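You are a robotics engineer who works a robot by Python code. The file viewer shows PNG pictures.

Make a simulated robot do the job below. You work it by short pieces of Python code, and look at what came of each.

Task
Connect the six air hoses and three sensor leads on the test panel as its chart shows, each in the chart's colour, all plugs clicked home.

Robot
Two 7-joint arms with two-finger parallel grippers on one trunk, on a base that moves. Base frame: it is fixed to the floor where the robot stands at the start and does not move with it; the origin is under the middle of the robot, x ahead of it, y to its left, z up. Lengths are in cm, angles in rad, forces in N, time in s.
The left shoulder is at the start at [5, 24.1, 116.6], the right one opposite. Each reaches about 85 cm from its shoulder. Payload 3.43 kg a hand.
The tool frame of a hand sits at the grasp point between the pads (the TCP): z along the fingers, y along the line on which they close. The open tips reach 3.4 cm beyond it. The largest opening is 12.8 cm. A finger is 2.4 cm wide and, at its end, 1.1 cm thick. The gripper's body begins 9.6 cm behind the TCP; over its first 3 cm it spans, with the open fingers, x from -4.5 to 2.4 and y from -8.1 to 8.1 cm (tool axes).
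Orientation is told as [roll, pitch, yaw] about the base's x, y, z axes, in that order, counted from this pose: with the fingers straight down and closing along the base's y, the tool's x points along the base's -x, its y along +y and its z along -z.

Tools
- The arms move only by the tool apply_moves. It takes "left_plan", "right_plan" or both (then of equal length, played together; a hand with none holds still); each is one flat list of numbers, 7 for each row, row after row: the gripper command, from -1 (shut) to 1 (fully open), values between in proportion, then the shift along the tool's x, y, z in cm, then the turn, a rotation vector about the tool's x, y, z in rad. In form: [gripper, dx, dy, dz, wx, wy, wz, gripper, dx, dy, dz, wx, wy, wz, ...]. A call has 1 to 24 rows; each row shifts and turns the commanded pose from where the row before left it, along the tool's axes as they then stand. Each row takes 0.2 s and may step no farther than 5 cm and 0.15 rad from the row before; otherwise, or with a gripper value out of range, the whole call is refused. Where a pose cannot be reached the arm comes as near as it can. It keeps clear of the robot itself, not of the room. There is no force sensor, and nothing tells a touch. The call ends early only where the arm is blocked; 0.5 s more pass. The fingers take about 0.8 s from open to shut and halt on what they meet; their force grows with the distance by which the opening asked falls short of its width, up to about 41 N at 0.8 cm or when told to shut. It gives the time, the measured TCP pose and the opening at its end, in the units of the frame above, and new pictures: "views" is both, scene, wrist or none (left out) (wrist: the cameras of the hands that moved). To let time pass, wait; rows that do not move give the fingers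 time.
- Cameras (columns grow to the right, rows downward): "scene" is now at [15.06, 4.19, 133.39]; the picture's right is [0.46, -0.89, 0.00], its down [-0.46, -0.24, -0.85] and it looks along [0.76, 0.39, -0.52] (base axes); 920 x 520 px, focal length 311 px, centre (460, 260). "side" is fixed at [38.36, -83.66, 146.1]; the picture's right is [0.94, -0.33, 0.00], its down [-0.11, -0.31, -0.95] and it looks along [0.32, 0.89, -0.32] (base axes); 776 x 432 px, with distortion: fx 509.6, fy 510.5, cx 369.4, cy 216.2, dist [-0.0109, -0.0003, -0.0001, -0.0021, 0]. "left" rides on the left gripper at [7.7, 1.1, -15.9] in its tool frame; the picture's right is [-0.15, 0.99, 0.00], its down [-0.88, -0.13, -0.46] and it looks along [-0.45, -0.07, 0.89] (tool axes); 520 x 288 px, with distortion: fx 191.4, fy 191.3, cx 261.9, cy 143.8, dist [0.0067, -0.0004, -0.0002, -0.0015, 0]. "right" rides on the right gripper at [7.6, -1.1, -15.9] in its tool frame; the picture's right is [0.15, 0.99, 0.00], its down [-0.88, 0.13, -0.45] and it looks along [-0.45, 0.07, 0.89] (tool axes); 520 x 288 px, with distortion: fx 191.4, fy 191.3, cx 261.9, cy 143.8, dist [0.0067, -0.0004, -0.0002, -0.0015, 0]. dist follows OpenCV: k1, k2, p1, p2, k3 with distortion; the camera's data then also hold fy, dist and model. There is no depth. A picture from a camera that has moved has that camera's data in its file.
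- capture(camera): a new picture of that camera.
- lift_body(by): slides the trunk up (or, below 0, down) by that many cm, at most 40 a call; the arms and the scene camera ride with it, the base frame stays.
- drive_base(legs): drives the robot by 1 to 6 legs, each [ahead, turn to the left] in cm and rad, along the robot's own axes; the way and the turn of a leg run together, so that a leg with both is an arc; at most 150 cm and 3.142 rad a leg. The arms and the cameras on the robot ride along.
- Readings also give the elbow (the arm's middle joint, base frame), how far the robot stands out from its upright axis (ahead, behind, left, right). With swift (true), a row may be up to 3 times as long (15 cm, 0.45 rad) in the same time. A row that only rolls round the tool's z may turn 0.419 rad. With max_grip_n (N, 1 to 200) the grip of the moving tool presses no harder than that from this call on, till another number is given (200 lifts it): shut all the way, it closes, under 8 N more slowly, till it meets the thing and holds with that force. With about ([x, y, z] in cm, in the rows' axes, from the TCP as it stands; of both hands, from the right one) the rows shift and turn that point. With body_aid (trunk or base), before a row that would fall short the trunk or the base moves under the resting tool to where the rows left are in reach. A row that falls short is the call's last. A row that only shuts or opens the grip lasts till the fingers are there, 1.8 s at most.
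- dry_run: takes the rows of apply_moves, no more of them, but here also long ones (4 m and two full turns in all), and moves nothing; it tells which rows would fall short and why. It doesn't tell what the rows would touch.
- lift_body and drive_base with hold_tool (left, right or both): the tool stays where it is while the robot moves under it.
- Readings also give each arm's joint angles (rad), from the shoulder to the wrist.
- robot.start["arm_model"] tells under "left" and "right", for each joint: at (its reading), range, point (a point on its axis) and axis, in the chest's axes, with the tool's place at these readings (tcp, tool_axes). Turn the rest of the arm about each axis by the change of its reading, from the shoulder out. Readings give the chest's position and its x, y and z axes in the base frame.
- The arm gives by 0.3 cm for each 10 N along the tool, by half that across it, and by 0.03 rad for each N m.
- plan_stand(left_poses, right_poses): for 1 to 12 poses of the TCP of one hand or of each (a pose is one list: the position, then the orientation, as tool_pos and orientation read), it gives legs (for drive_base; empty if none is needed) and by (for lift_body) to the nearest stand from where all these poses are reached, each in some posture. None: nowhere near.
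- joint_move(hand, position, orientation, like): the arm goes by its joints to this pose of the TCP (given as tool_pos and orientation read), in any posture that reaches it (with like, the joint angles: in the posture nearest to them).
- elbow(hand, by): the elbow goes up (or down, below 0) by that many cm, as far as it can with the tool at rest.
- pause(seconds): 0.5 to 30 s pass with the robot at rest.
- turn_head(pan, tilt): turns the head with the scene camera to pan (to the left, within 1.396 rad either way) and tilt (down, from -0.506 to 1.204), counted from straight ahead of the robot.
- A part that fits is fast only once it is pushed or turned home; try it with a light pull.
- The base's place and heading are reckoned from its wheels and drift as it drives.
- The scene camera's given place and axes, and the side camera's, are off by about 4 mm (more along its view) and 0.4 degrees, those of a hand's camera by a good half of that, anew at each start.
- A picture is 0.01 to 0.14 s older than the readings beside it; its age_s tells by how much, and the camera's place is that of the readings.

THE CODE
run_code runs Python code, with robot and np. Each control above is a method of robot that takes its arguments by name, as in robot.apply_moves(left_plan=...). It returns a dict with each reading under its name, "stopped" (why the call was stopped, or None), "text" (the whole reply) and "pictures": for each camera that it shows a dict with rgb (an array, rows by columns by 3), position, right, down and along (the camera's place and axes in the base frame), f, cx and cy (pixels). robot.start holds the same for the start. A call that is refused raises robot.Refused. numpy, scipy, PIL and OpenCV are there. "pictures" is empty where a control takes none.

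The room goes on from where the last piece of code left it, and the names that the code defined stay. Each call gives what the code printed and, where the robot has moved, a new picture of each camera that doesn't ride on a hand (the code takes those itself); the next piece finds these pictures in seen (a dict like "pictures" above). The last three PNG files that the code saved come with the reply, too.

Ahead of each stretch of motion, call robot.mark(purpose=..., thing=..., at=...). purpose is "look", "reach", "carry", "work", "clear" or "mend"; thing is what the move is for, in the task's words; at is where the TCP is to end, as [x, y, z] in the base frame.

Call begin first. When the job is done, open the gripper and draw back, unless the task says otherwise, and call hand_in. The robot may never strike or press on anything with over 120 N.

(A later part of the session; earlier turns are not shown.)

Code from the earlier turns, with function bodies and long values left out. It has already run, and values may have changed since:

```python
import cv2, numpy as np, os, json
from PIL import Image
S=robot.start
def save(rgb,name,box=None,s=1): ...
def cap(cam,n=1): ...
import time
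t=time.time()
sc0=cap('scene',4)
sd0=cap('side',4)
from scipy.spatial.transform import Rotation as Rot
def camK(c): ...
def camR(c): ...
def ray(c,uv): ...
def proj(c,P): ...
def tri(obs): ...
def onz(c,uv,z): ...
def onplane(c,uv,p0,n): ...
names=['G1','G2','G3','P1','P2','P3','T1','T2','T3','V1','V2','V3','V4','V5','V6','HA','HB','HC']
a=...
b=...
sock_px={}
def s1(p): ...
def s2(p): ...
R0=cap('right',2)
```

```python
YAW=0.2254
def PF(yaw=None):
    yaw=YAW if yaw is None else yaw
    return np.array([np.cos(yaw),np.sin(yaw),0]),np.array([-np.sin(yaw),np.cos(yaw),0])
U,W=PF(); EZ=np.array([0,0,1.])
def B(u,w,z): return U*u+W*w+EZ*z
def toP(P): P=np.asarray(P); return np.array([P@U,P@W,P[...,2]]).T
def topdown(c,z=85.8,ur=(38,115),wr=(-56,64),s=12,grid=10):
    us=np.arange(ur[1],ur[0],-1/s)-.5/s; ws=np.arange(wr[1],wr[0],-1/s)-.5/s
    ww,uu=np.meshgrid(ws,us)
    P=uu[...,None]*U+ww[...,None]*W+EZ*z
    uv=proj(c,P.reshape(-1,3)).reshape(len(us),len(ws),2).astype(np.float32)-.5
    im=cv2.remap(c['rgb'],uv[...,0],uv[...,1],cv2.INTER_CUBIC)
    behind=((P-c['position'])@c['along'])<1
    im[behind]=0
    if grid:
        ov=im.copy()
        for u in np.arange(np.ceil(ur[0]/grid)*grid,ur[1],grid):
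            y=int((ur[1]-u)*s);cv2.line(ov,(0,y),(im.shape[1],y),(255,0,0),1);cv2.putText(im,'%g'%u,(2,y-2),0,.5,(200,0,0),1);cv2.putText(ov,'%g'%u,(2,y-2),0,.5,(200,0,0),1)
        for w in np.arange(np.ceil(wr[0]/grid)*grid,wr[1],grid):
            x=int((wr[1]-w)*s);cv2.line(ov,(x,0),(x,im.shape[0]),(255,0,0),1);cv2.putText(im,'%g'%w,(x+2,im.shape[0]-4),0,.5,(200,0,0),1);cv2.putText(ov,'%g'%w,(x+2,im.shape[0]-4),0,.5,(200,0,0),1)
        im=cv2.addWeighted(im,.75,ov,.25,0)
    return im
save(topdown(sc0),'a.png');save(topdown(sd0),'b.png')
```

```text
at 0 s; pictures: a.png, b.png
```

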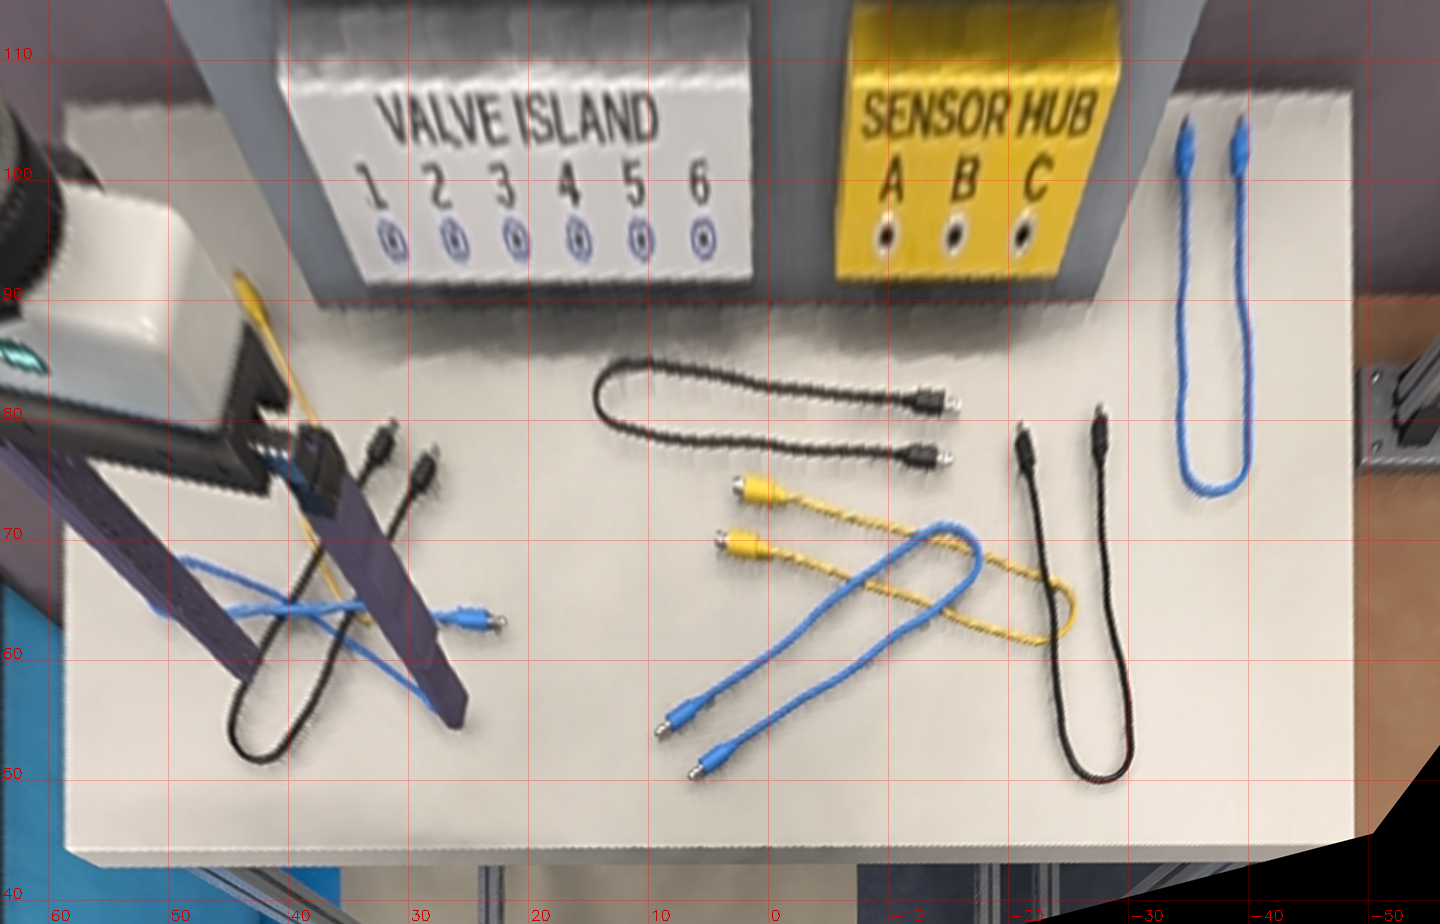

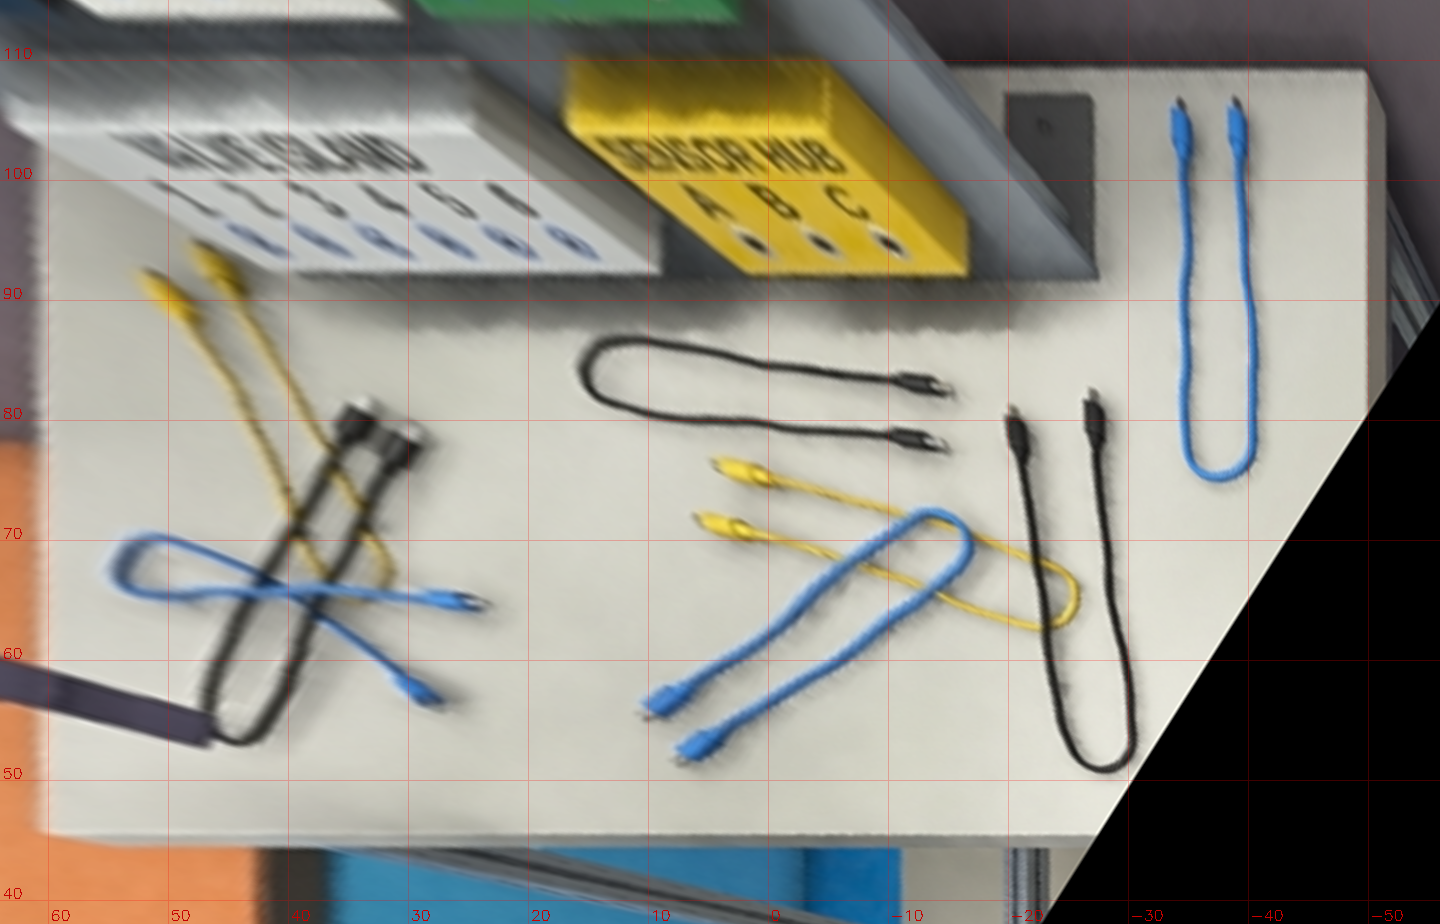

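```python
robot.mark(purpose='look',thing='third sensor lead',at=[30.1,-4.5,137.6])
r=robot.turn_head(pan=-1.2,tilt=0.55)
print(r['text'])
sc1=r['pictures']['scene']
save(sc1['rgb'],'a.png',None,2)
```

```text
time_s: 2.1
left_tool_pos: [41.38, 37.36, 100.0]
left_orientation: [0.0, 0.0, 0.002]
left_width: 12.82
left_joint angles: [-0.51, 2.135, 0.431, 1.873, 2.005, -1.299, 0.503]
left_elbow: [14.74, 49.64, 130.93]
right_tool_pos: [30.09, -4.5, 137.56]
right_orientation: [0.002, -0.002, 0.0]
right_width: 12.8
right_joint angles: [2.901, 0.079, -2.105, 1.058, -0.272, 2.011, -2.239]
right_elbow: [13.33, -24.82, 146.53]
trunk travel left (down, up): [-33.8, 6.3]
robot x, y, heading: [-0.53, 0.22, 0.004]
stands out: [46.0, 28.0, 57.2, 32.2]
chest position: [-0.02, -0.06, 116.59]
chest axes: [[1.0, 0.0, 0.0], [0.0, 1.0, 0.0], [0.0, 0.0, 1.0]]
head pan, tilt: [-1.201, 0.548]
at 2 s; pictures: scene, side, a.png
```

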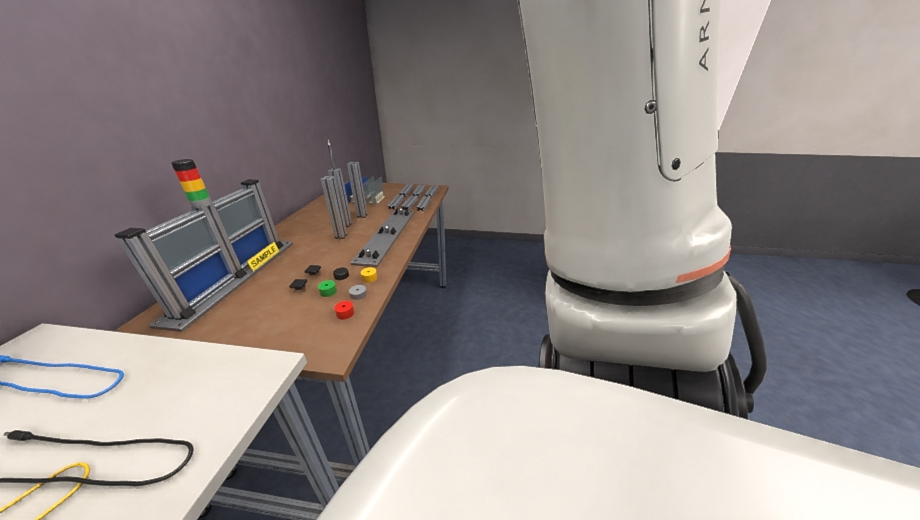

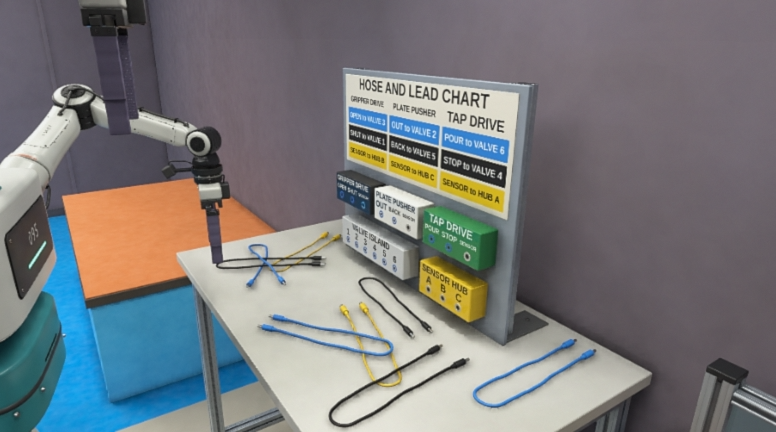

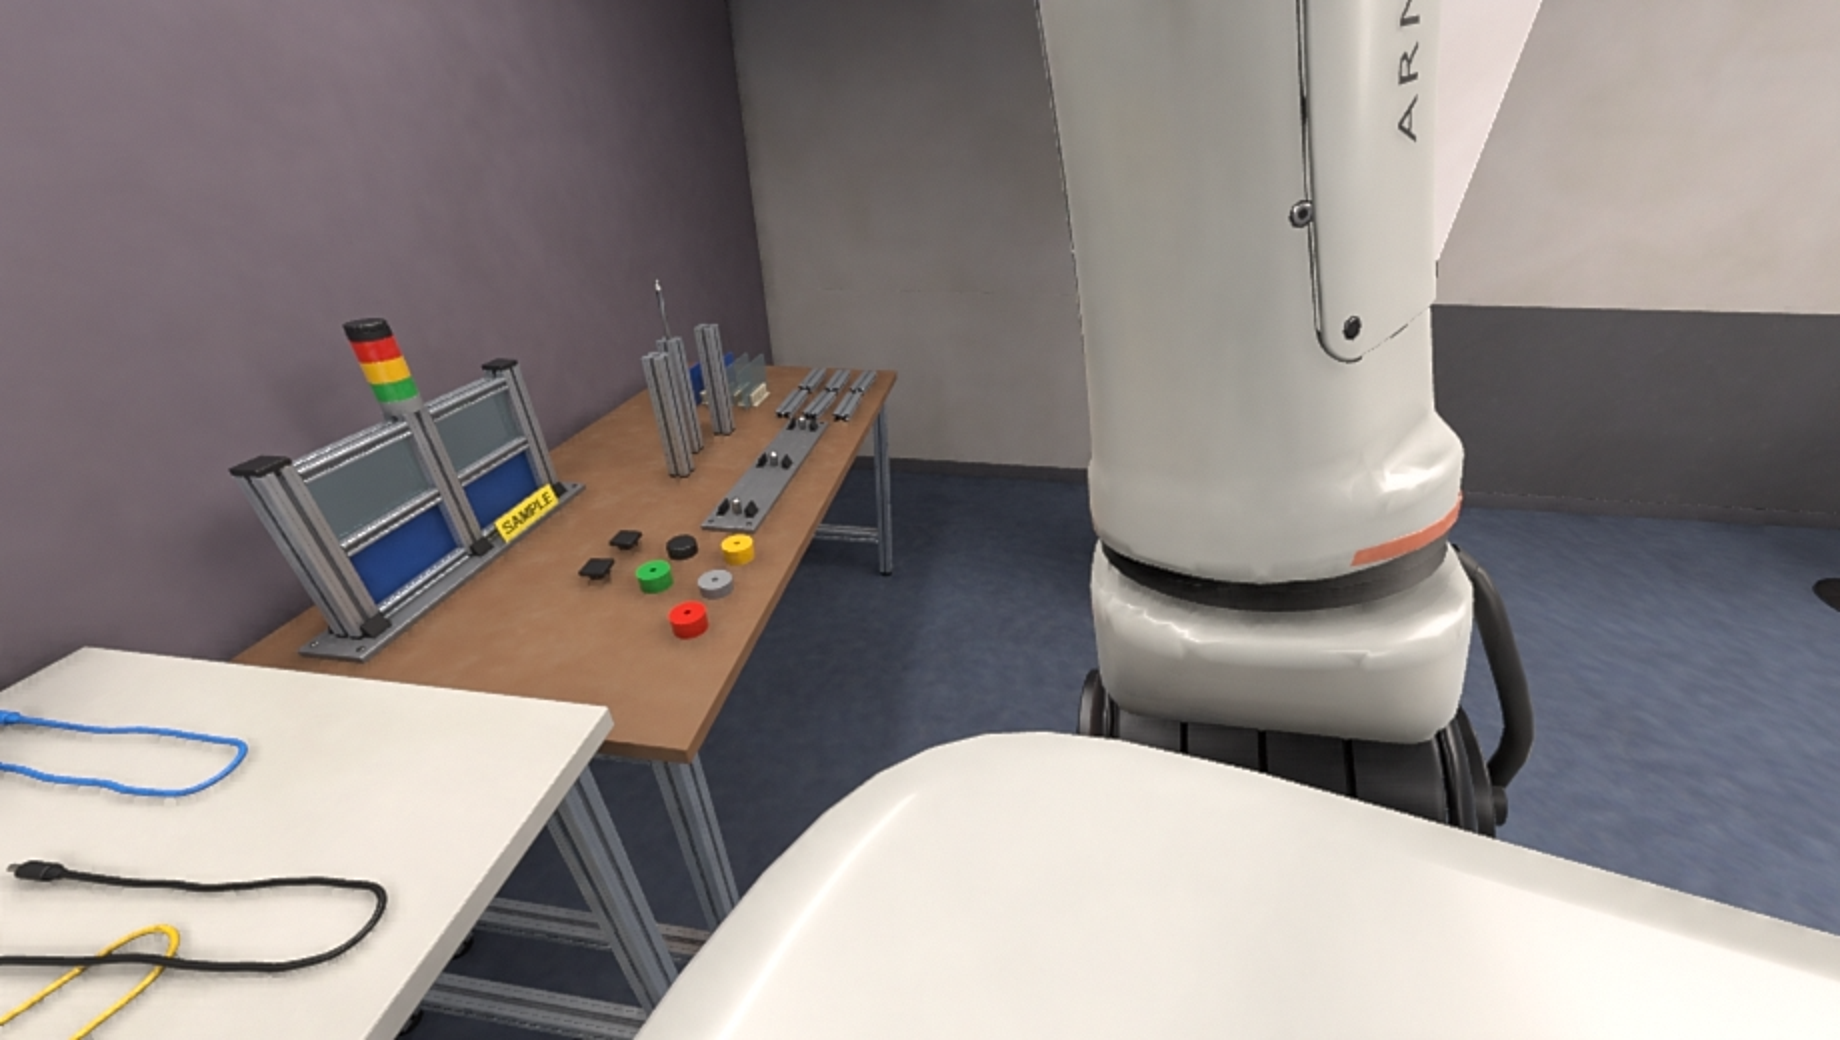

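```python
r=robot.turn_head(pan=1.3,tilt=0.6)
sc2=r['pictures']['scene']
save(sc2['rgb'],'a.png',None,2)
```

```text
at 5 s; pictures: scene, side, a.png
```

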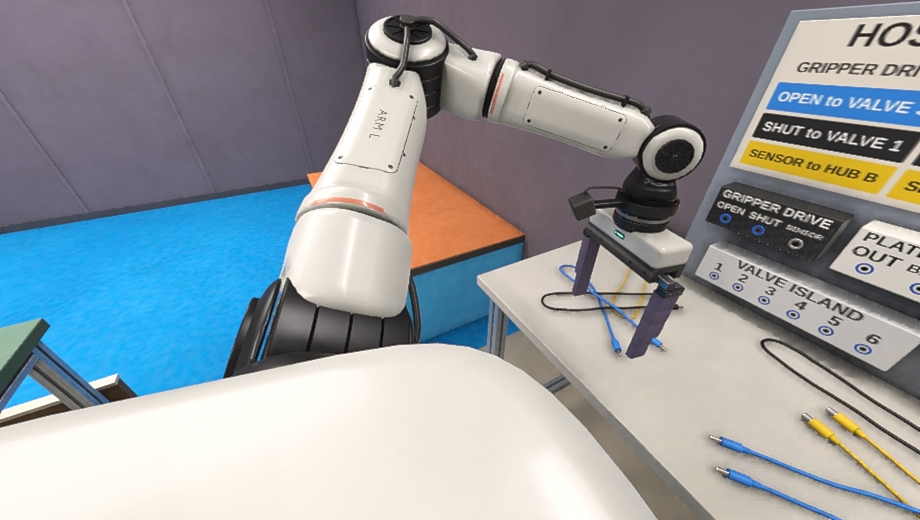

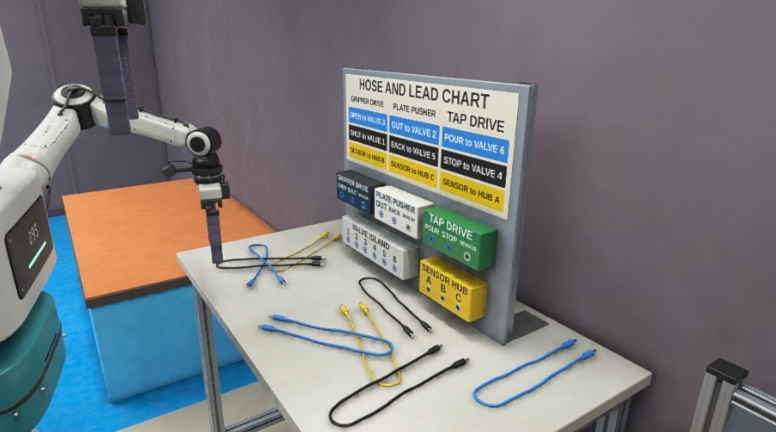

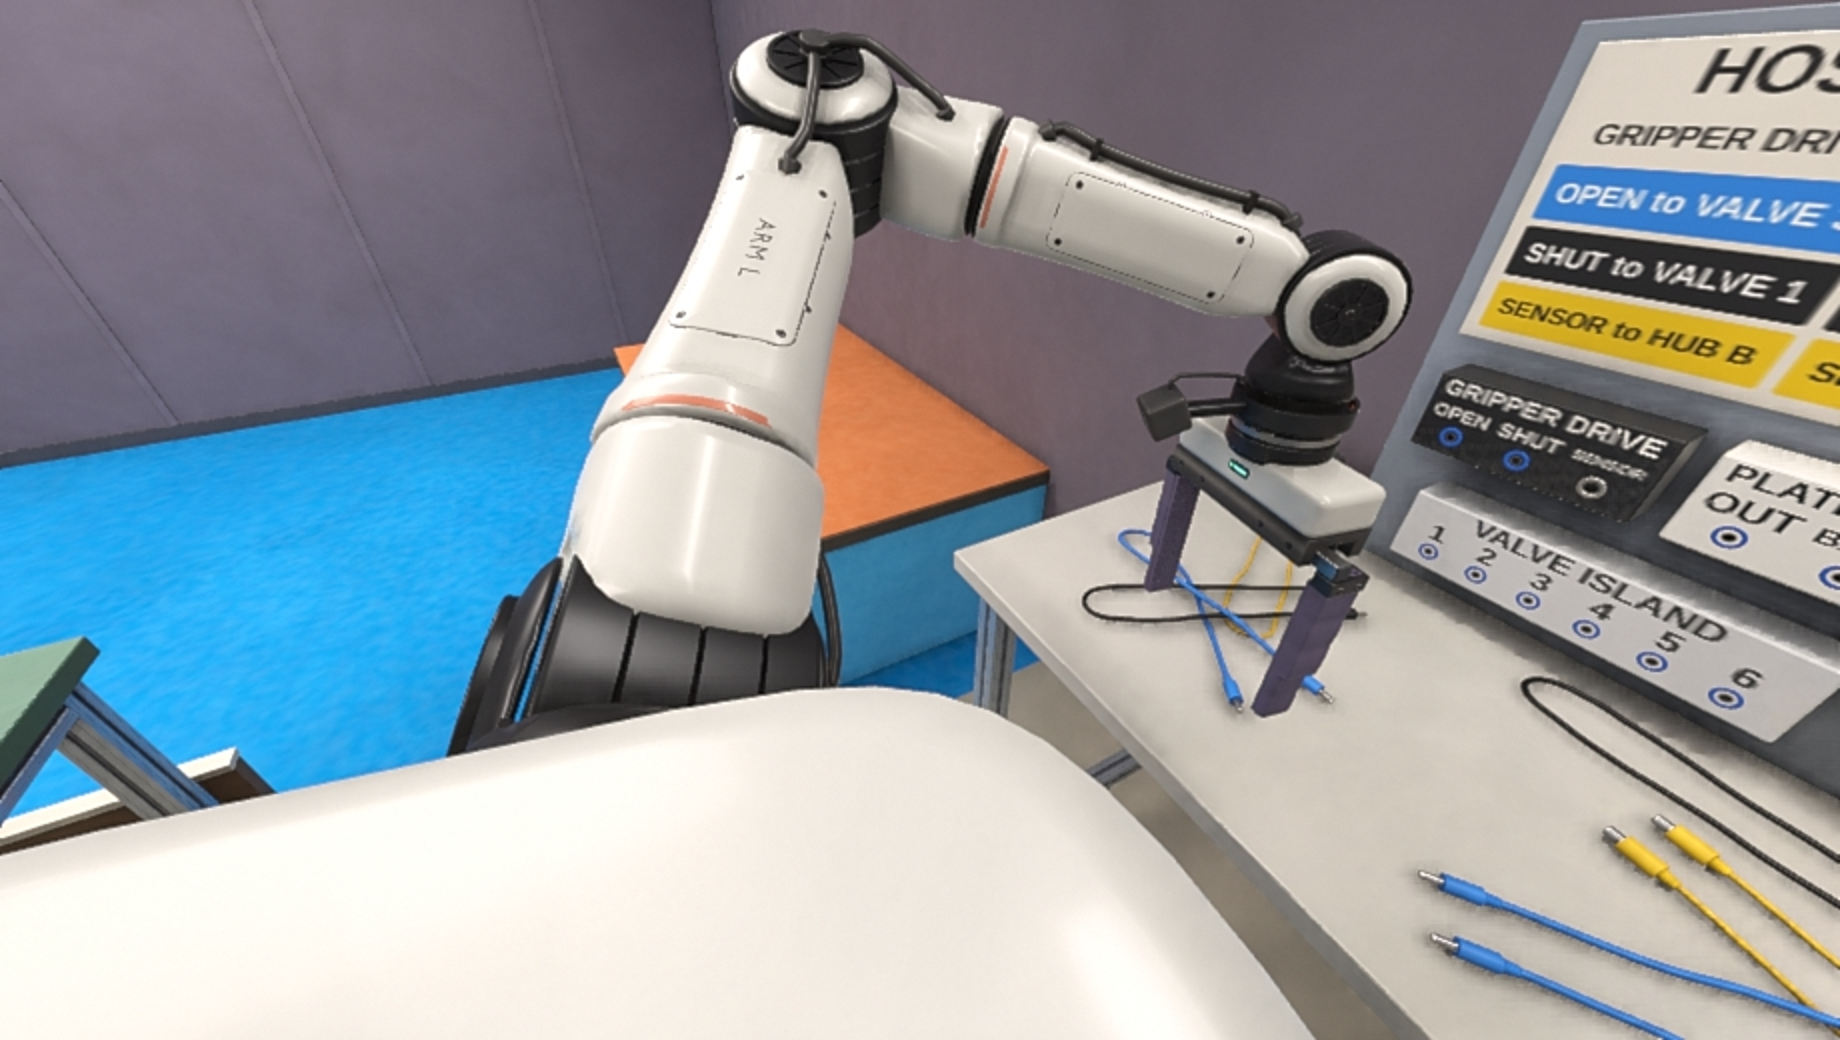

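```python
print('casters',onz(R0,(875/3.5,105/3.5),4),onz(R0,(1055/3.5,135/3.5),4))
print('leg',toP(onz(R0,(1230/3.5,280/3.5),0)),toP(onz(R0,(770/3.5,318/3.5),0)))
for px in [(65,345),(56,255),(43,68)]:
    print(px,[onplane(sd0,px,np.array([0,y,0.]),np.array([0,1.,0])) for y in (0,10)])
for z in (75,85,95):
    print('green',z,[toP(onz(sc2,p,z)) for p in [(42.5,318),(0,329),(0,362)]])
print('wall',toP(onz(sc2,(1060/2,650/2),0)))
AM=S['arm_model']
def fk(hand,q,full=False):
    m=AM[hand];R=np.eye(3);t=np.zeros(3);pts=[];axs=[]
    for i in range(7):
        p=np.array(m['point'][i]);a=np.array(m['axis'][i]);a=a/np.linalg.norm(a)
        pts.append(R@p+t);axs.append(R@a)
        Ri=Rot.from_rotvec(a*(q[i]-m['at'][i])).as_matrix()
        t=R@(p-Ri@p)+t;R=R@Ri
    P=R@np.array(m['tcp'])+t;T=R@np.array(m['tool_axes']).T
    return (P,T,np.array(pts),np.array(axs)) if full else (P,T)
for h in AM:
    print(h,fk(h,np.zeros(7),True))
```

```text
casters [ 14.51 -14.78   4.  ] [14.32 20.57  4.  ]
leg [49.52 56.38  0.  ] [ 49.72 -45.83   0.  ]
(65, 345) [array([15.69,  0.  , 99.55]), array([12.98, 10.  , 93.98])]
(56, 255) [array([ 17.17,   0.  , 115.17]), array([ 14.64,  10.  , 111.47])]
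(43, 68) [array([ 20.4 ,   0.  , 142.62]), array([ 18.25,  10.  , 142.21])]
green 75 [array([-56.46, 108.74,  75.  ]), array([-63.86, 108.42,  75.  ]), array([-57.99,  94.07,  75.  ])]
green 85 [array([-44.8 ,  91.06,  85.  ]), array([-50.93,  90.79,  85.  ]), array([-46.07,  78.91,  85.  ])]
green 95 [array([-33.14,  73.37,  95.  ]), array([-37.99,  73.16,  95.  ]), array([-34.14,  63.76,  95.  ])]
wall [107.37  99.1    0.  ]
left (array([  4.99,  24.12, -84.59]), array([[-1.,  0., -0.],
       [ 0.,  1.,  0.],
       [ 0.,  0., -1.]]), array([[  5.  ,  17.68,   0.  ],
       [  5.  ,  24.12,   0.  ],
       [  5.  ,  24.12,  -9.29],
       [  7.  ,  24.13, -30.99],
       [  5.  ,  24.13, -40.58],
       [  4.99,  24.13, -60.99],
       [  4.99,  24.12, -66.49]]), array([[ 0., -1.,  0.],
       [ 1.,  0., -0.],
       [ 0., -0.,  1.],
       [ 0., -1.,  0.],
       [ 0.,  0.,  1.],
       [ 0., -1., -0.],
       [ 0., -0.,  1.]]))
right (array([  4.99, -24.11, -84.6 ]), array([[-1.,  0.,  0.],
       [ 0.,  1., -0.],
       [-0., -0., -1.]]), array([[  5.  , -17.67,   0.  ],
       [  5.  , -24.11,   0.  ],
       [  5.  , -24.12,  -9.3 ],
       [  6.99, -24.12, -31.  ],
       [  4.99, -24.12, -40.6 ],
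       [  4.99, -24.12, -61.  ],
       [  4.99, -24.12, -66.5 ]]), array([[ 0., -1.,  0.],
       [-1.,  0.,  0.],
       [-0., -0., -1.],
       [ 0., -1.,  0.],
       [ 0., -0., -1.],
       [ 0., -1.,  0.],
       [ 0., -0., -1.]]))
at 5 s; pictures: none, as the robot has not moved
```

```python
robot.mark(purpose='look',thing='third sensor lead',at=[-10.5,58.5,100.0])
r=robot.drive_base(legs=[[12,1.2]])
print(r['text'])
sc3=r['pictures']['scene']
save(sc3['rgb'],'a.png',None,2)
```

```text
time_s: 8.4
left_tool_pos: [-12.09, 57.96, 100.06]
left_orientation: [0.0, -0.001, 1.234]
left_width: 12.82
left_joint angles: [-0.511, 2.136, 0.431, 1.873, 2.005, -1.299, 0.504]
left_elbow: [-32.66, 36.99, 130.78]
right_tool_pos: [23.62, 33.45, 137.47]
right_orientation: [0.0, -0.001, 1.234]
right_width: 12.8
right_joint angles: [2.901, 0.079, -2.105, 1.059, -0.274, 2.009, -2.239]
right_elbow: [37.51, 10.67, 146.57]
trunk travel left (down, up): [-33.8, 6.3]
robot x, y, heading: [9.75, 6.74, 1.233]
stands out: [46.1, 28.0, 57.2, 32.2]
chest position: [9.46, 6.39, 116.66]
chest axes: [[0.3308, 0.9437, 0.0001], [-0.9437, 0.3308, -0.0001], [-0.0001, -0.0001, 1.0]]
head pan, tilt: [1.3, 0.6]
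at 8 s; pictures: scene, side, a.png
```

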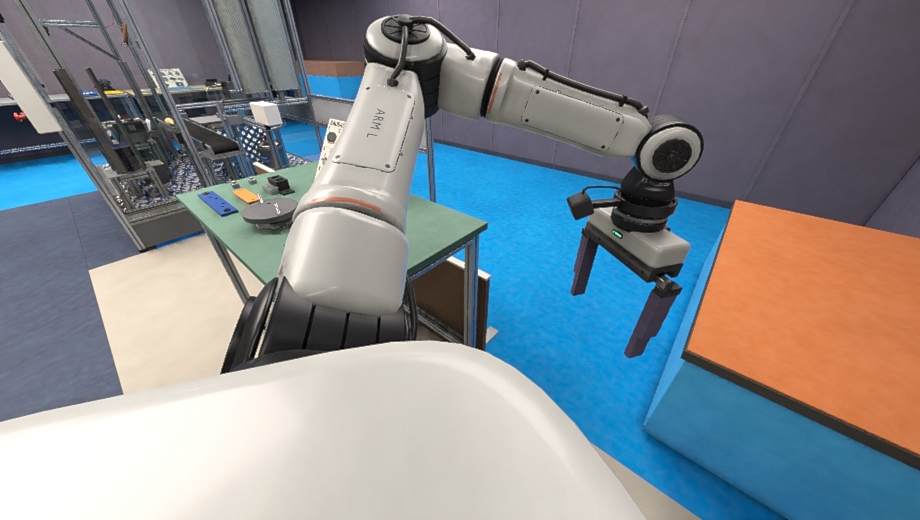

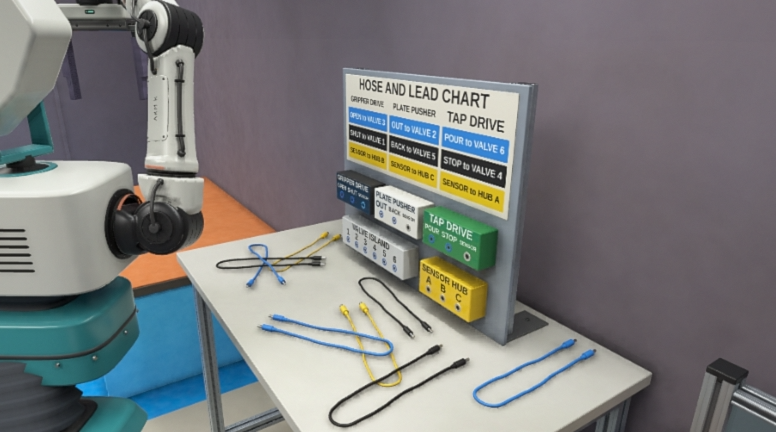

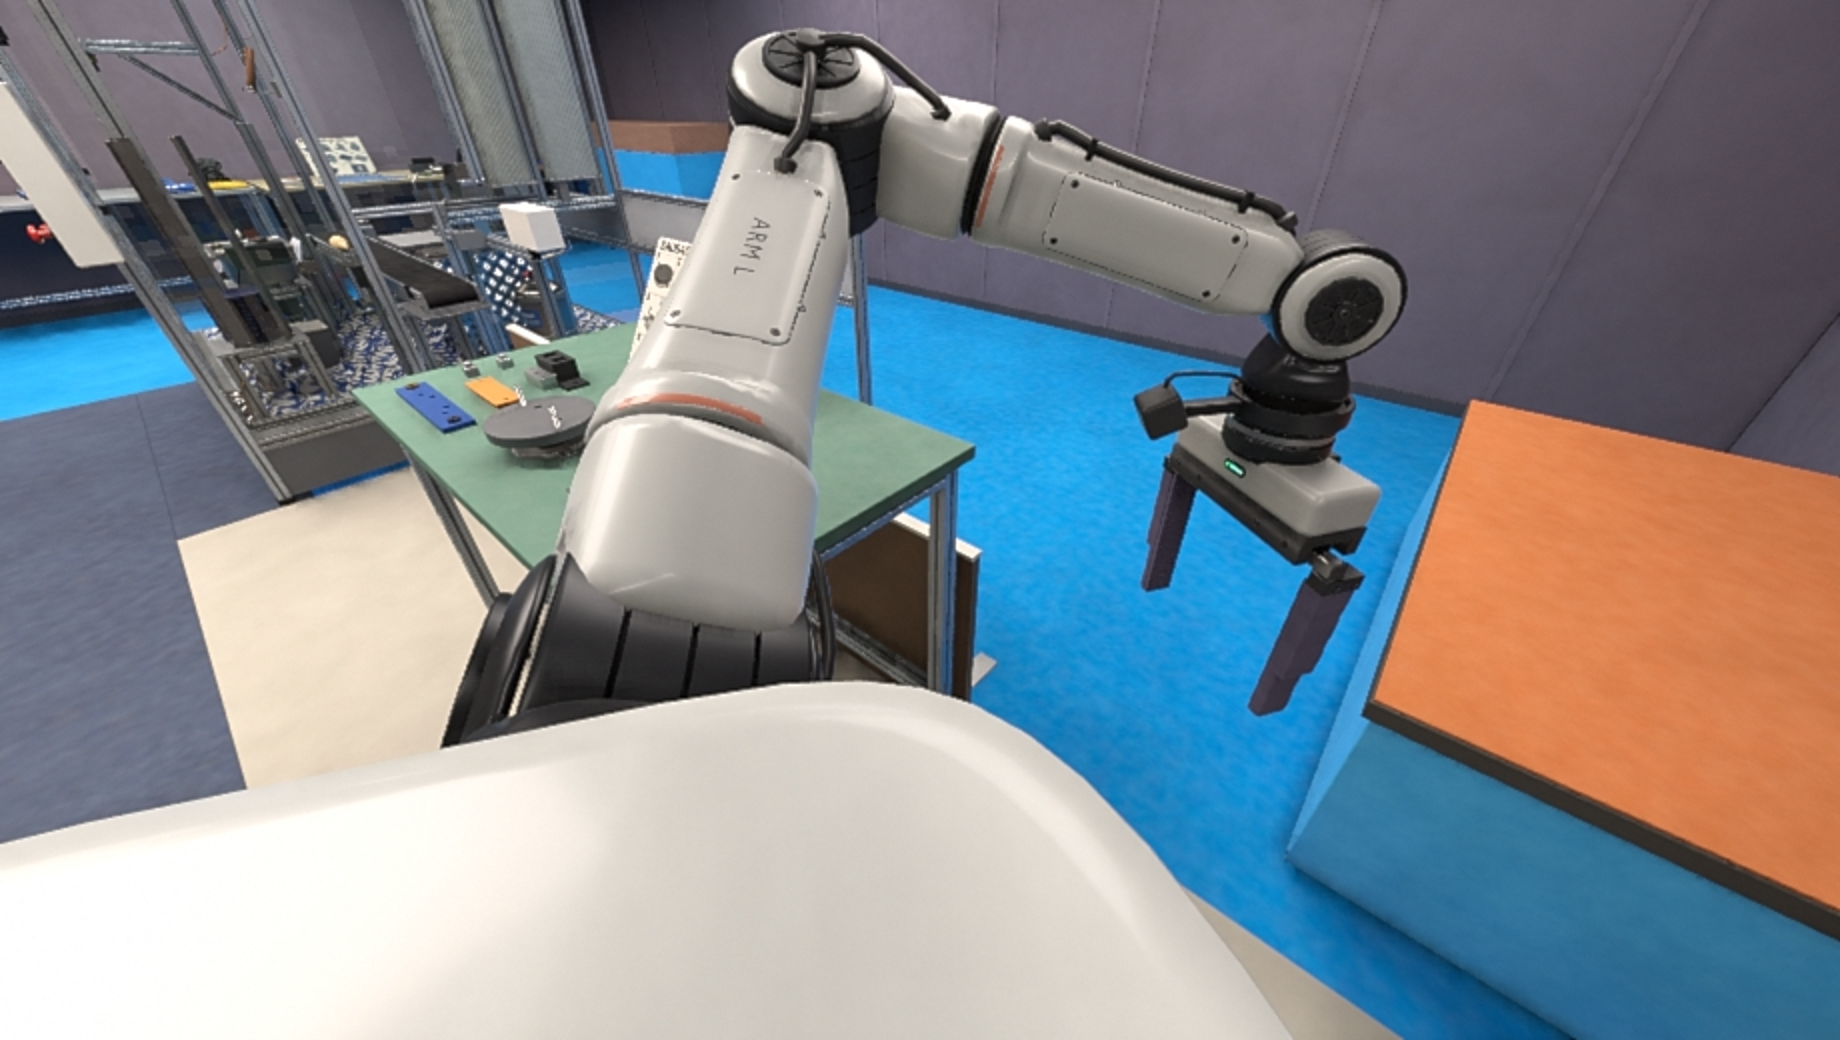

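```python
sd1=cap('side',3)
def crop(rgb,box,s): 
    im=Image.fromarray(rgb).crop(box); return np.array(im.resize((int(im.width*s),int(im.height*s)),Image.LANCZOS))
save(crop(sc2['rgb'],(780,390,920,520),8),'a.png')
save(crop(sd1['rgb'],(200,215,360,300),10),'b.png')
save(crop(sd1['rgb'],(470,270,660,400),8),'c.png')
```

```text
at 8 s; pictures: a.png, b.png, c.png
```

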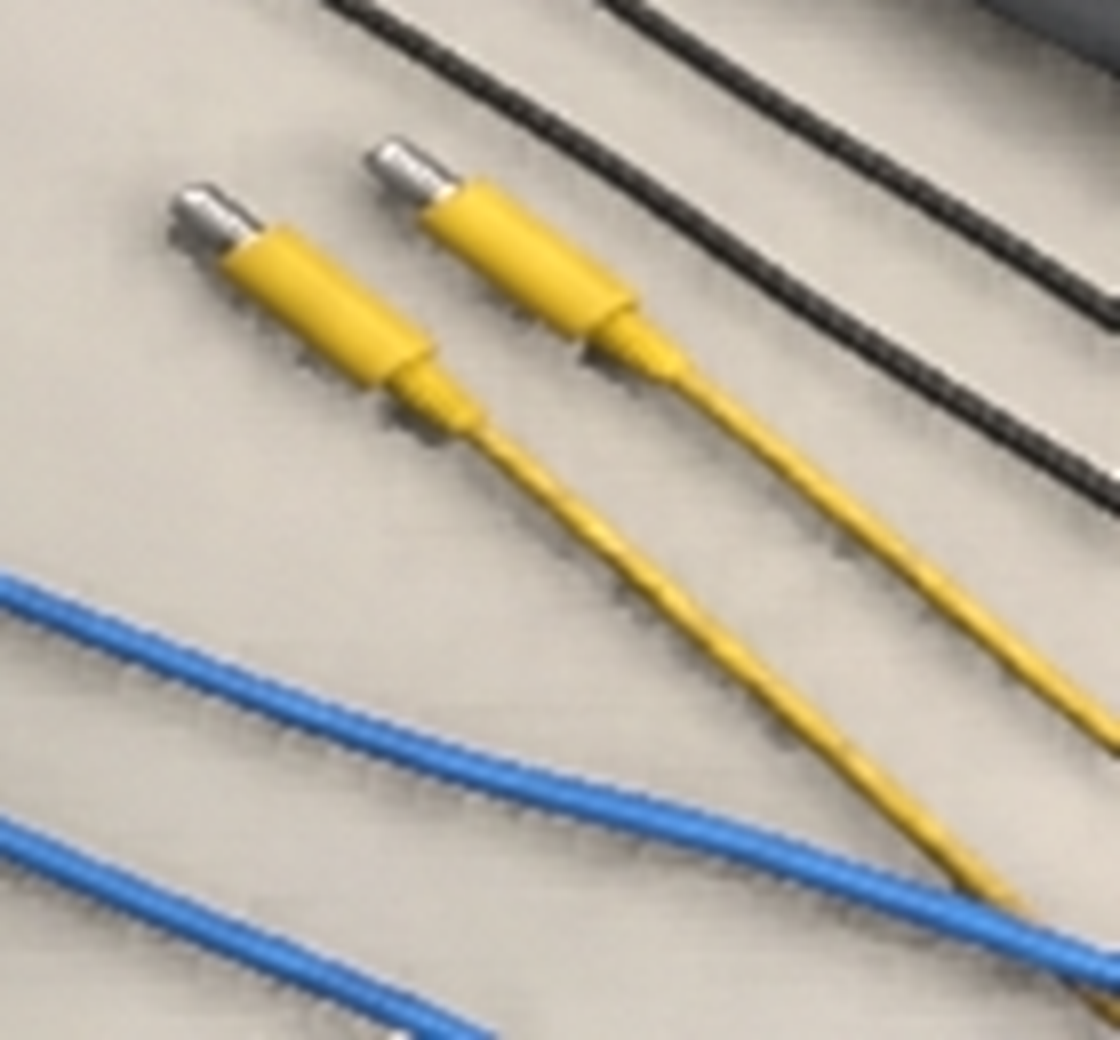

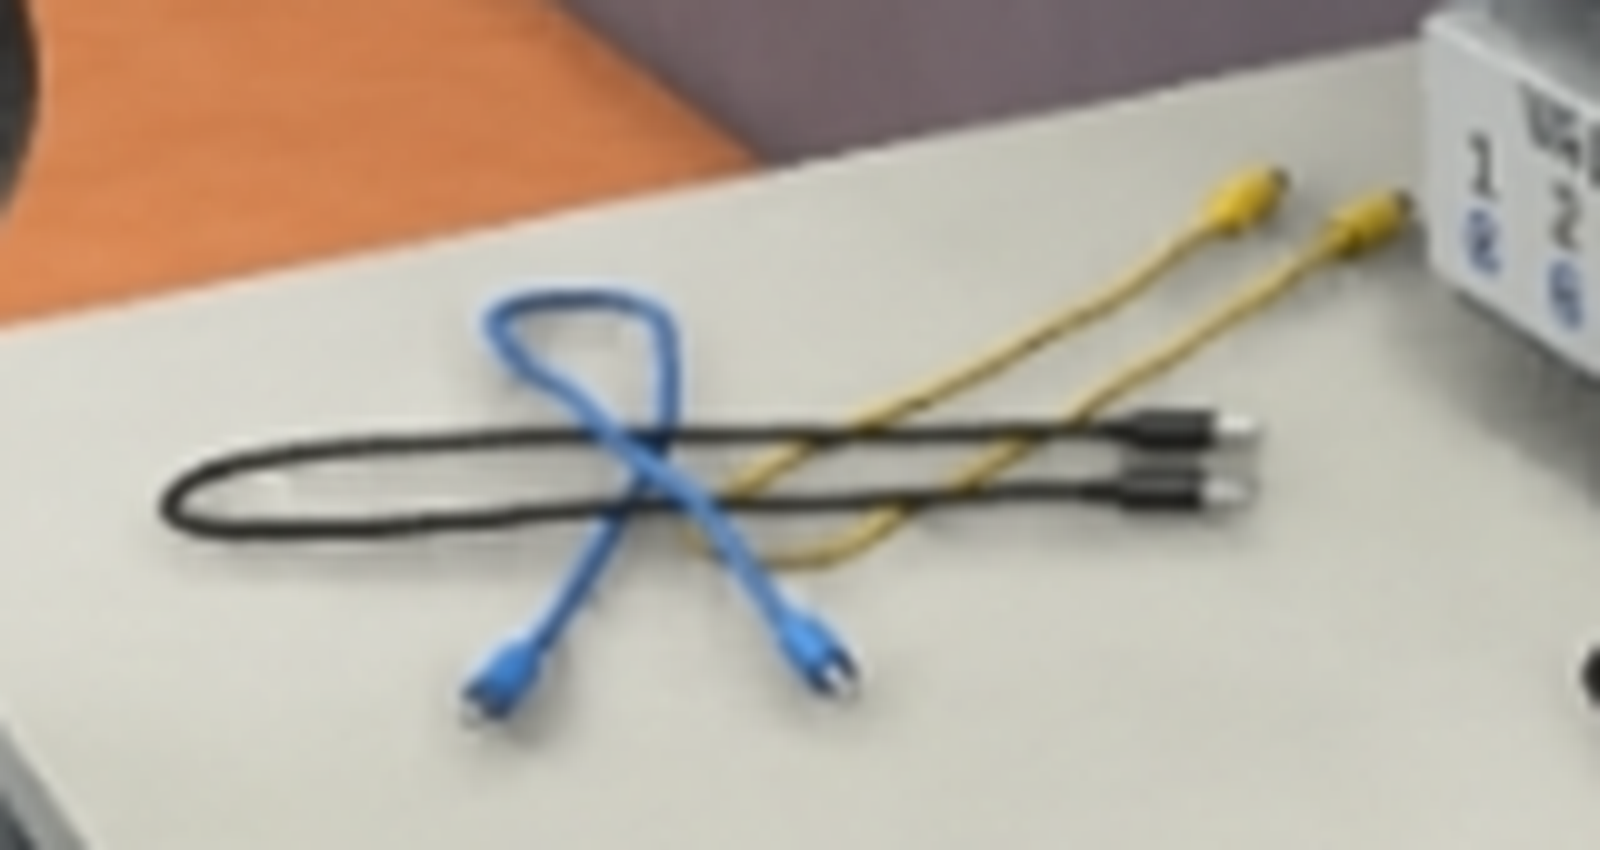

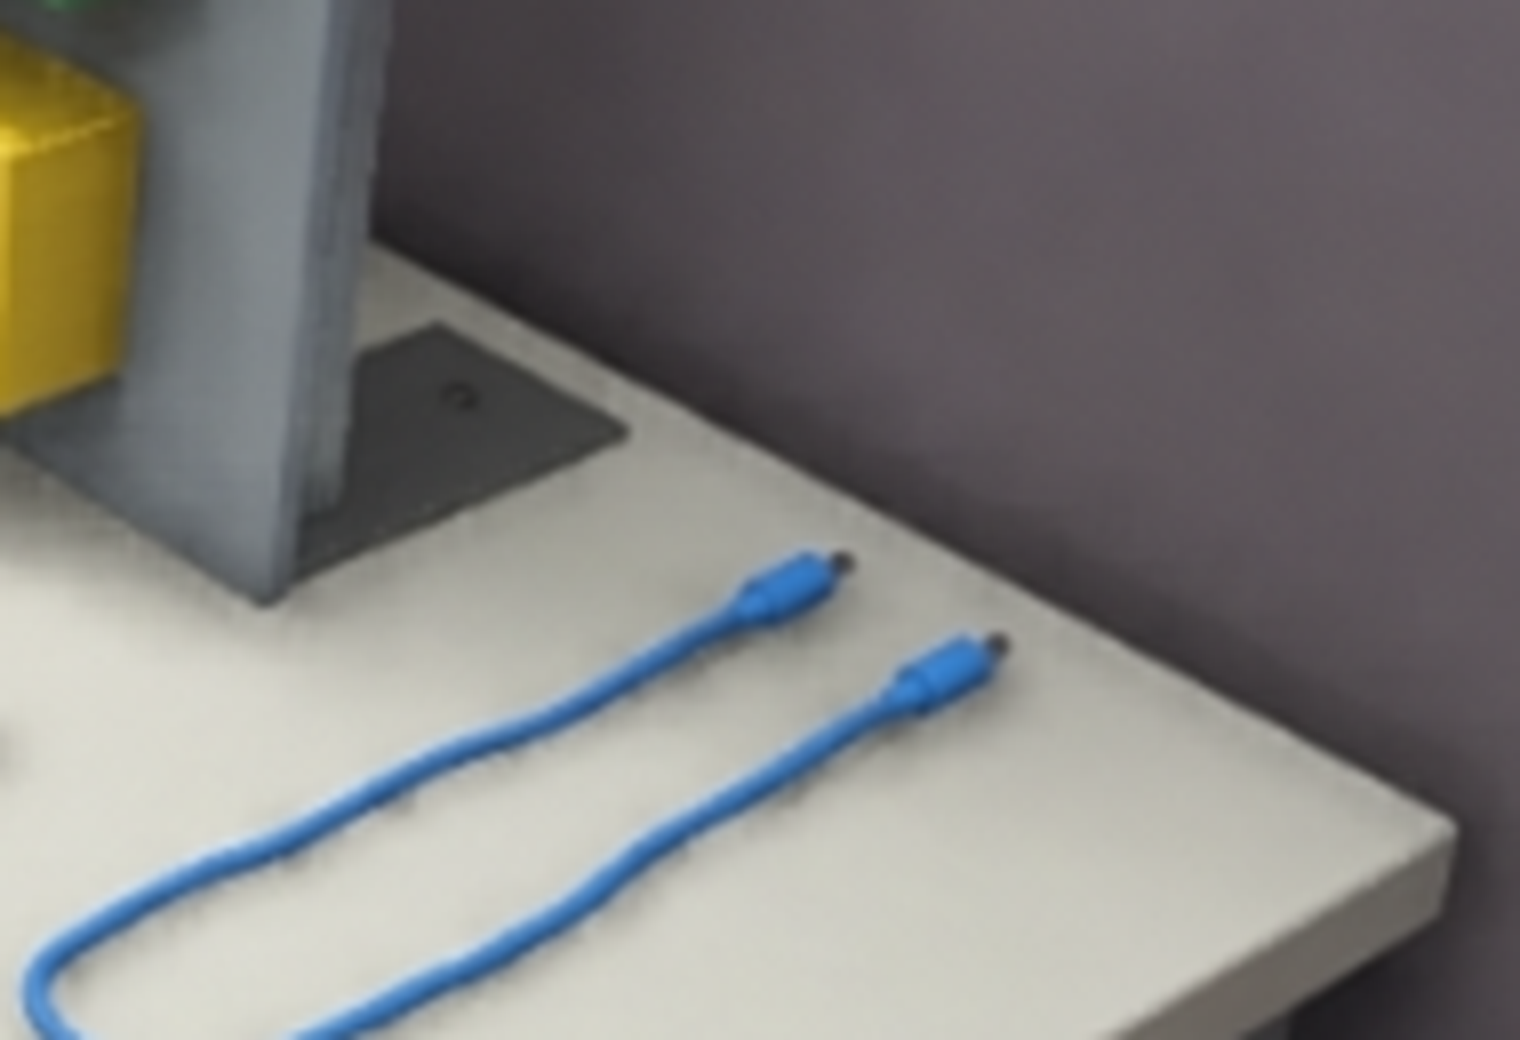

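```python
im=crop(sd1['rgb'],(0,100,260,432),4).copy()
c0=np.array(r['chest position']);hd=r['robot x, y, heading'][2]
def body(a,l,z): return np.array([c0[0]+a*np.cos(hd)-l*np.sin(hd),c0[1]+a*np.sin(hd)+l*np.cos(hd),z])
for z in (70,85,100):
    for (A,Lw,col) in [(15,15,(255,0,0)),(20,20,(255,255,0))]:
        pts=[body(A,Lw,z),body(A,-Lw,z),body(-A,-Lw,z),body(-A,Lw,z)]
        uv=(proj(sd1,pts)-[0,100])*4
        cv2.polylines(im,[uv.astype(np.int32)],True,col,1)
        cv2.putText(im,str(z),tuple(uv[1].astype(int)),0,.6,col,2)
save(im,'a.png')
Lc=cap('left');Rc=cap('right')
save(np.vstack([Lc['rgb'],Rc['rgb']]),'b.png',None,2.5)
```

```text
at 8 s; pictures: a.png, b.png
```

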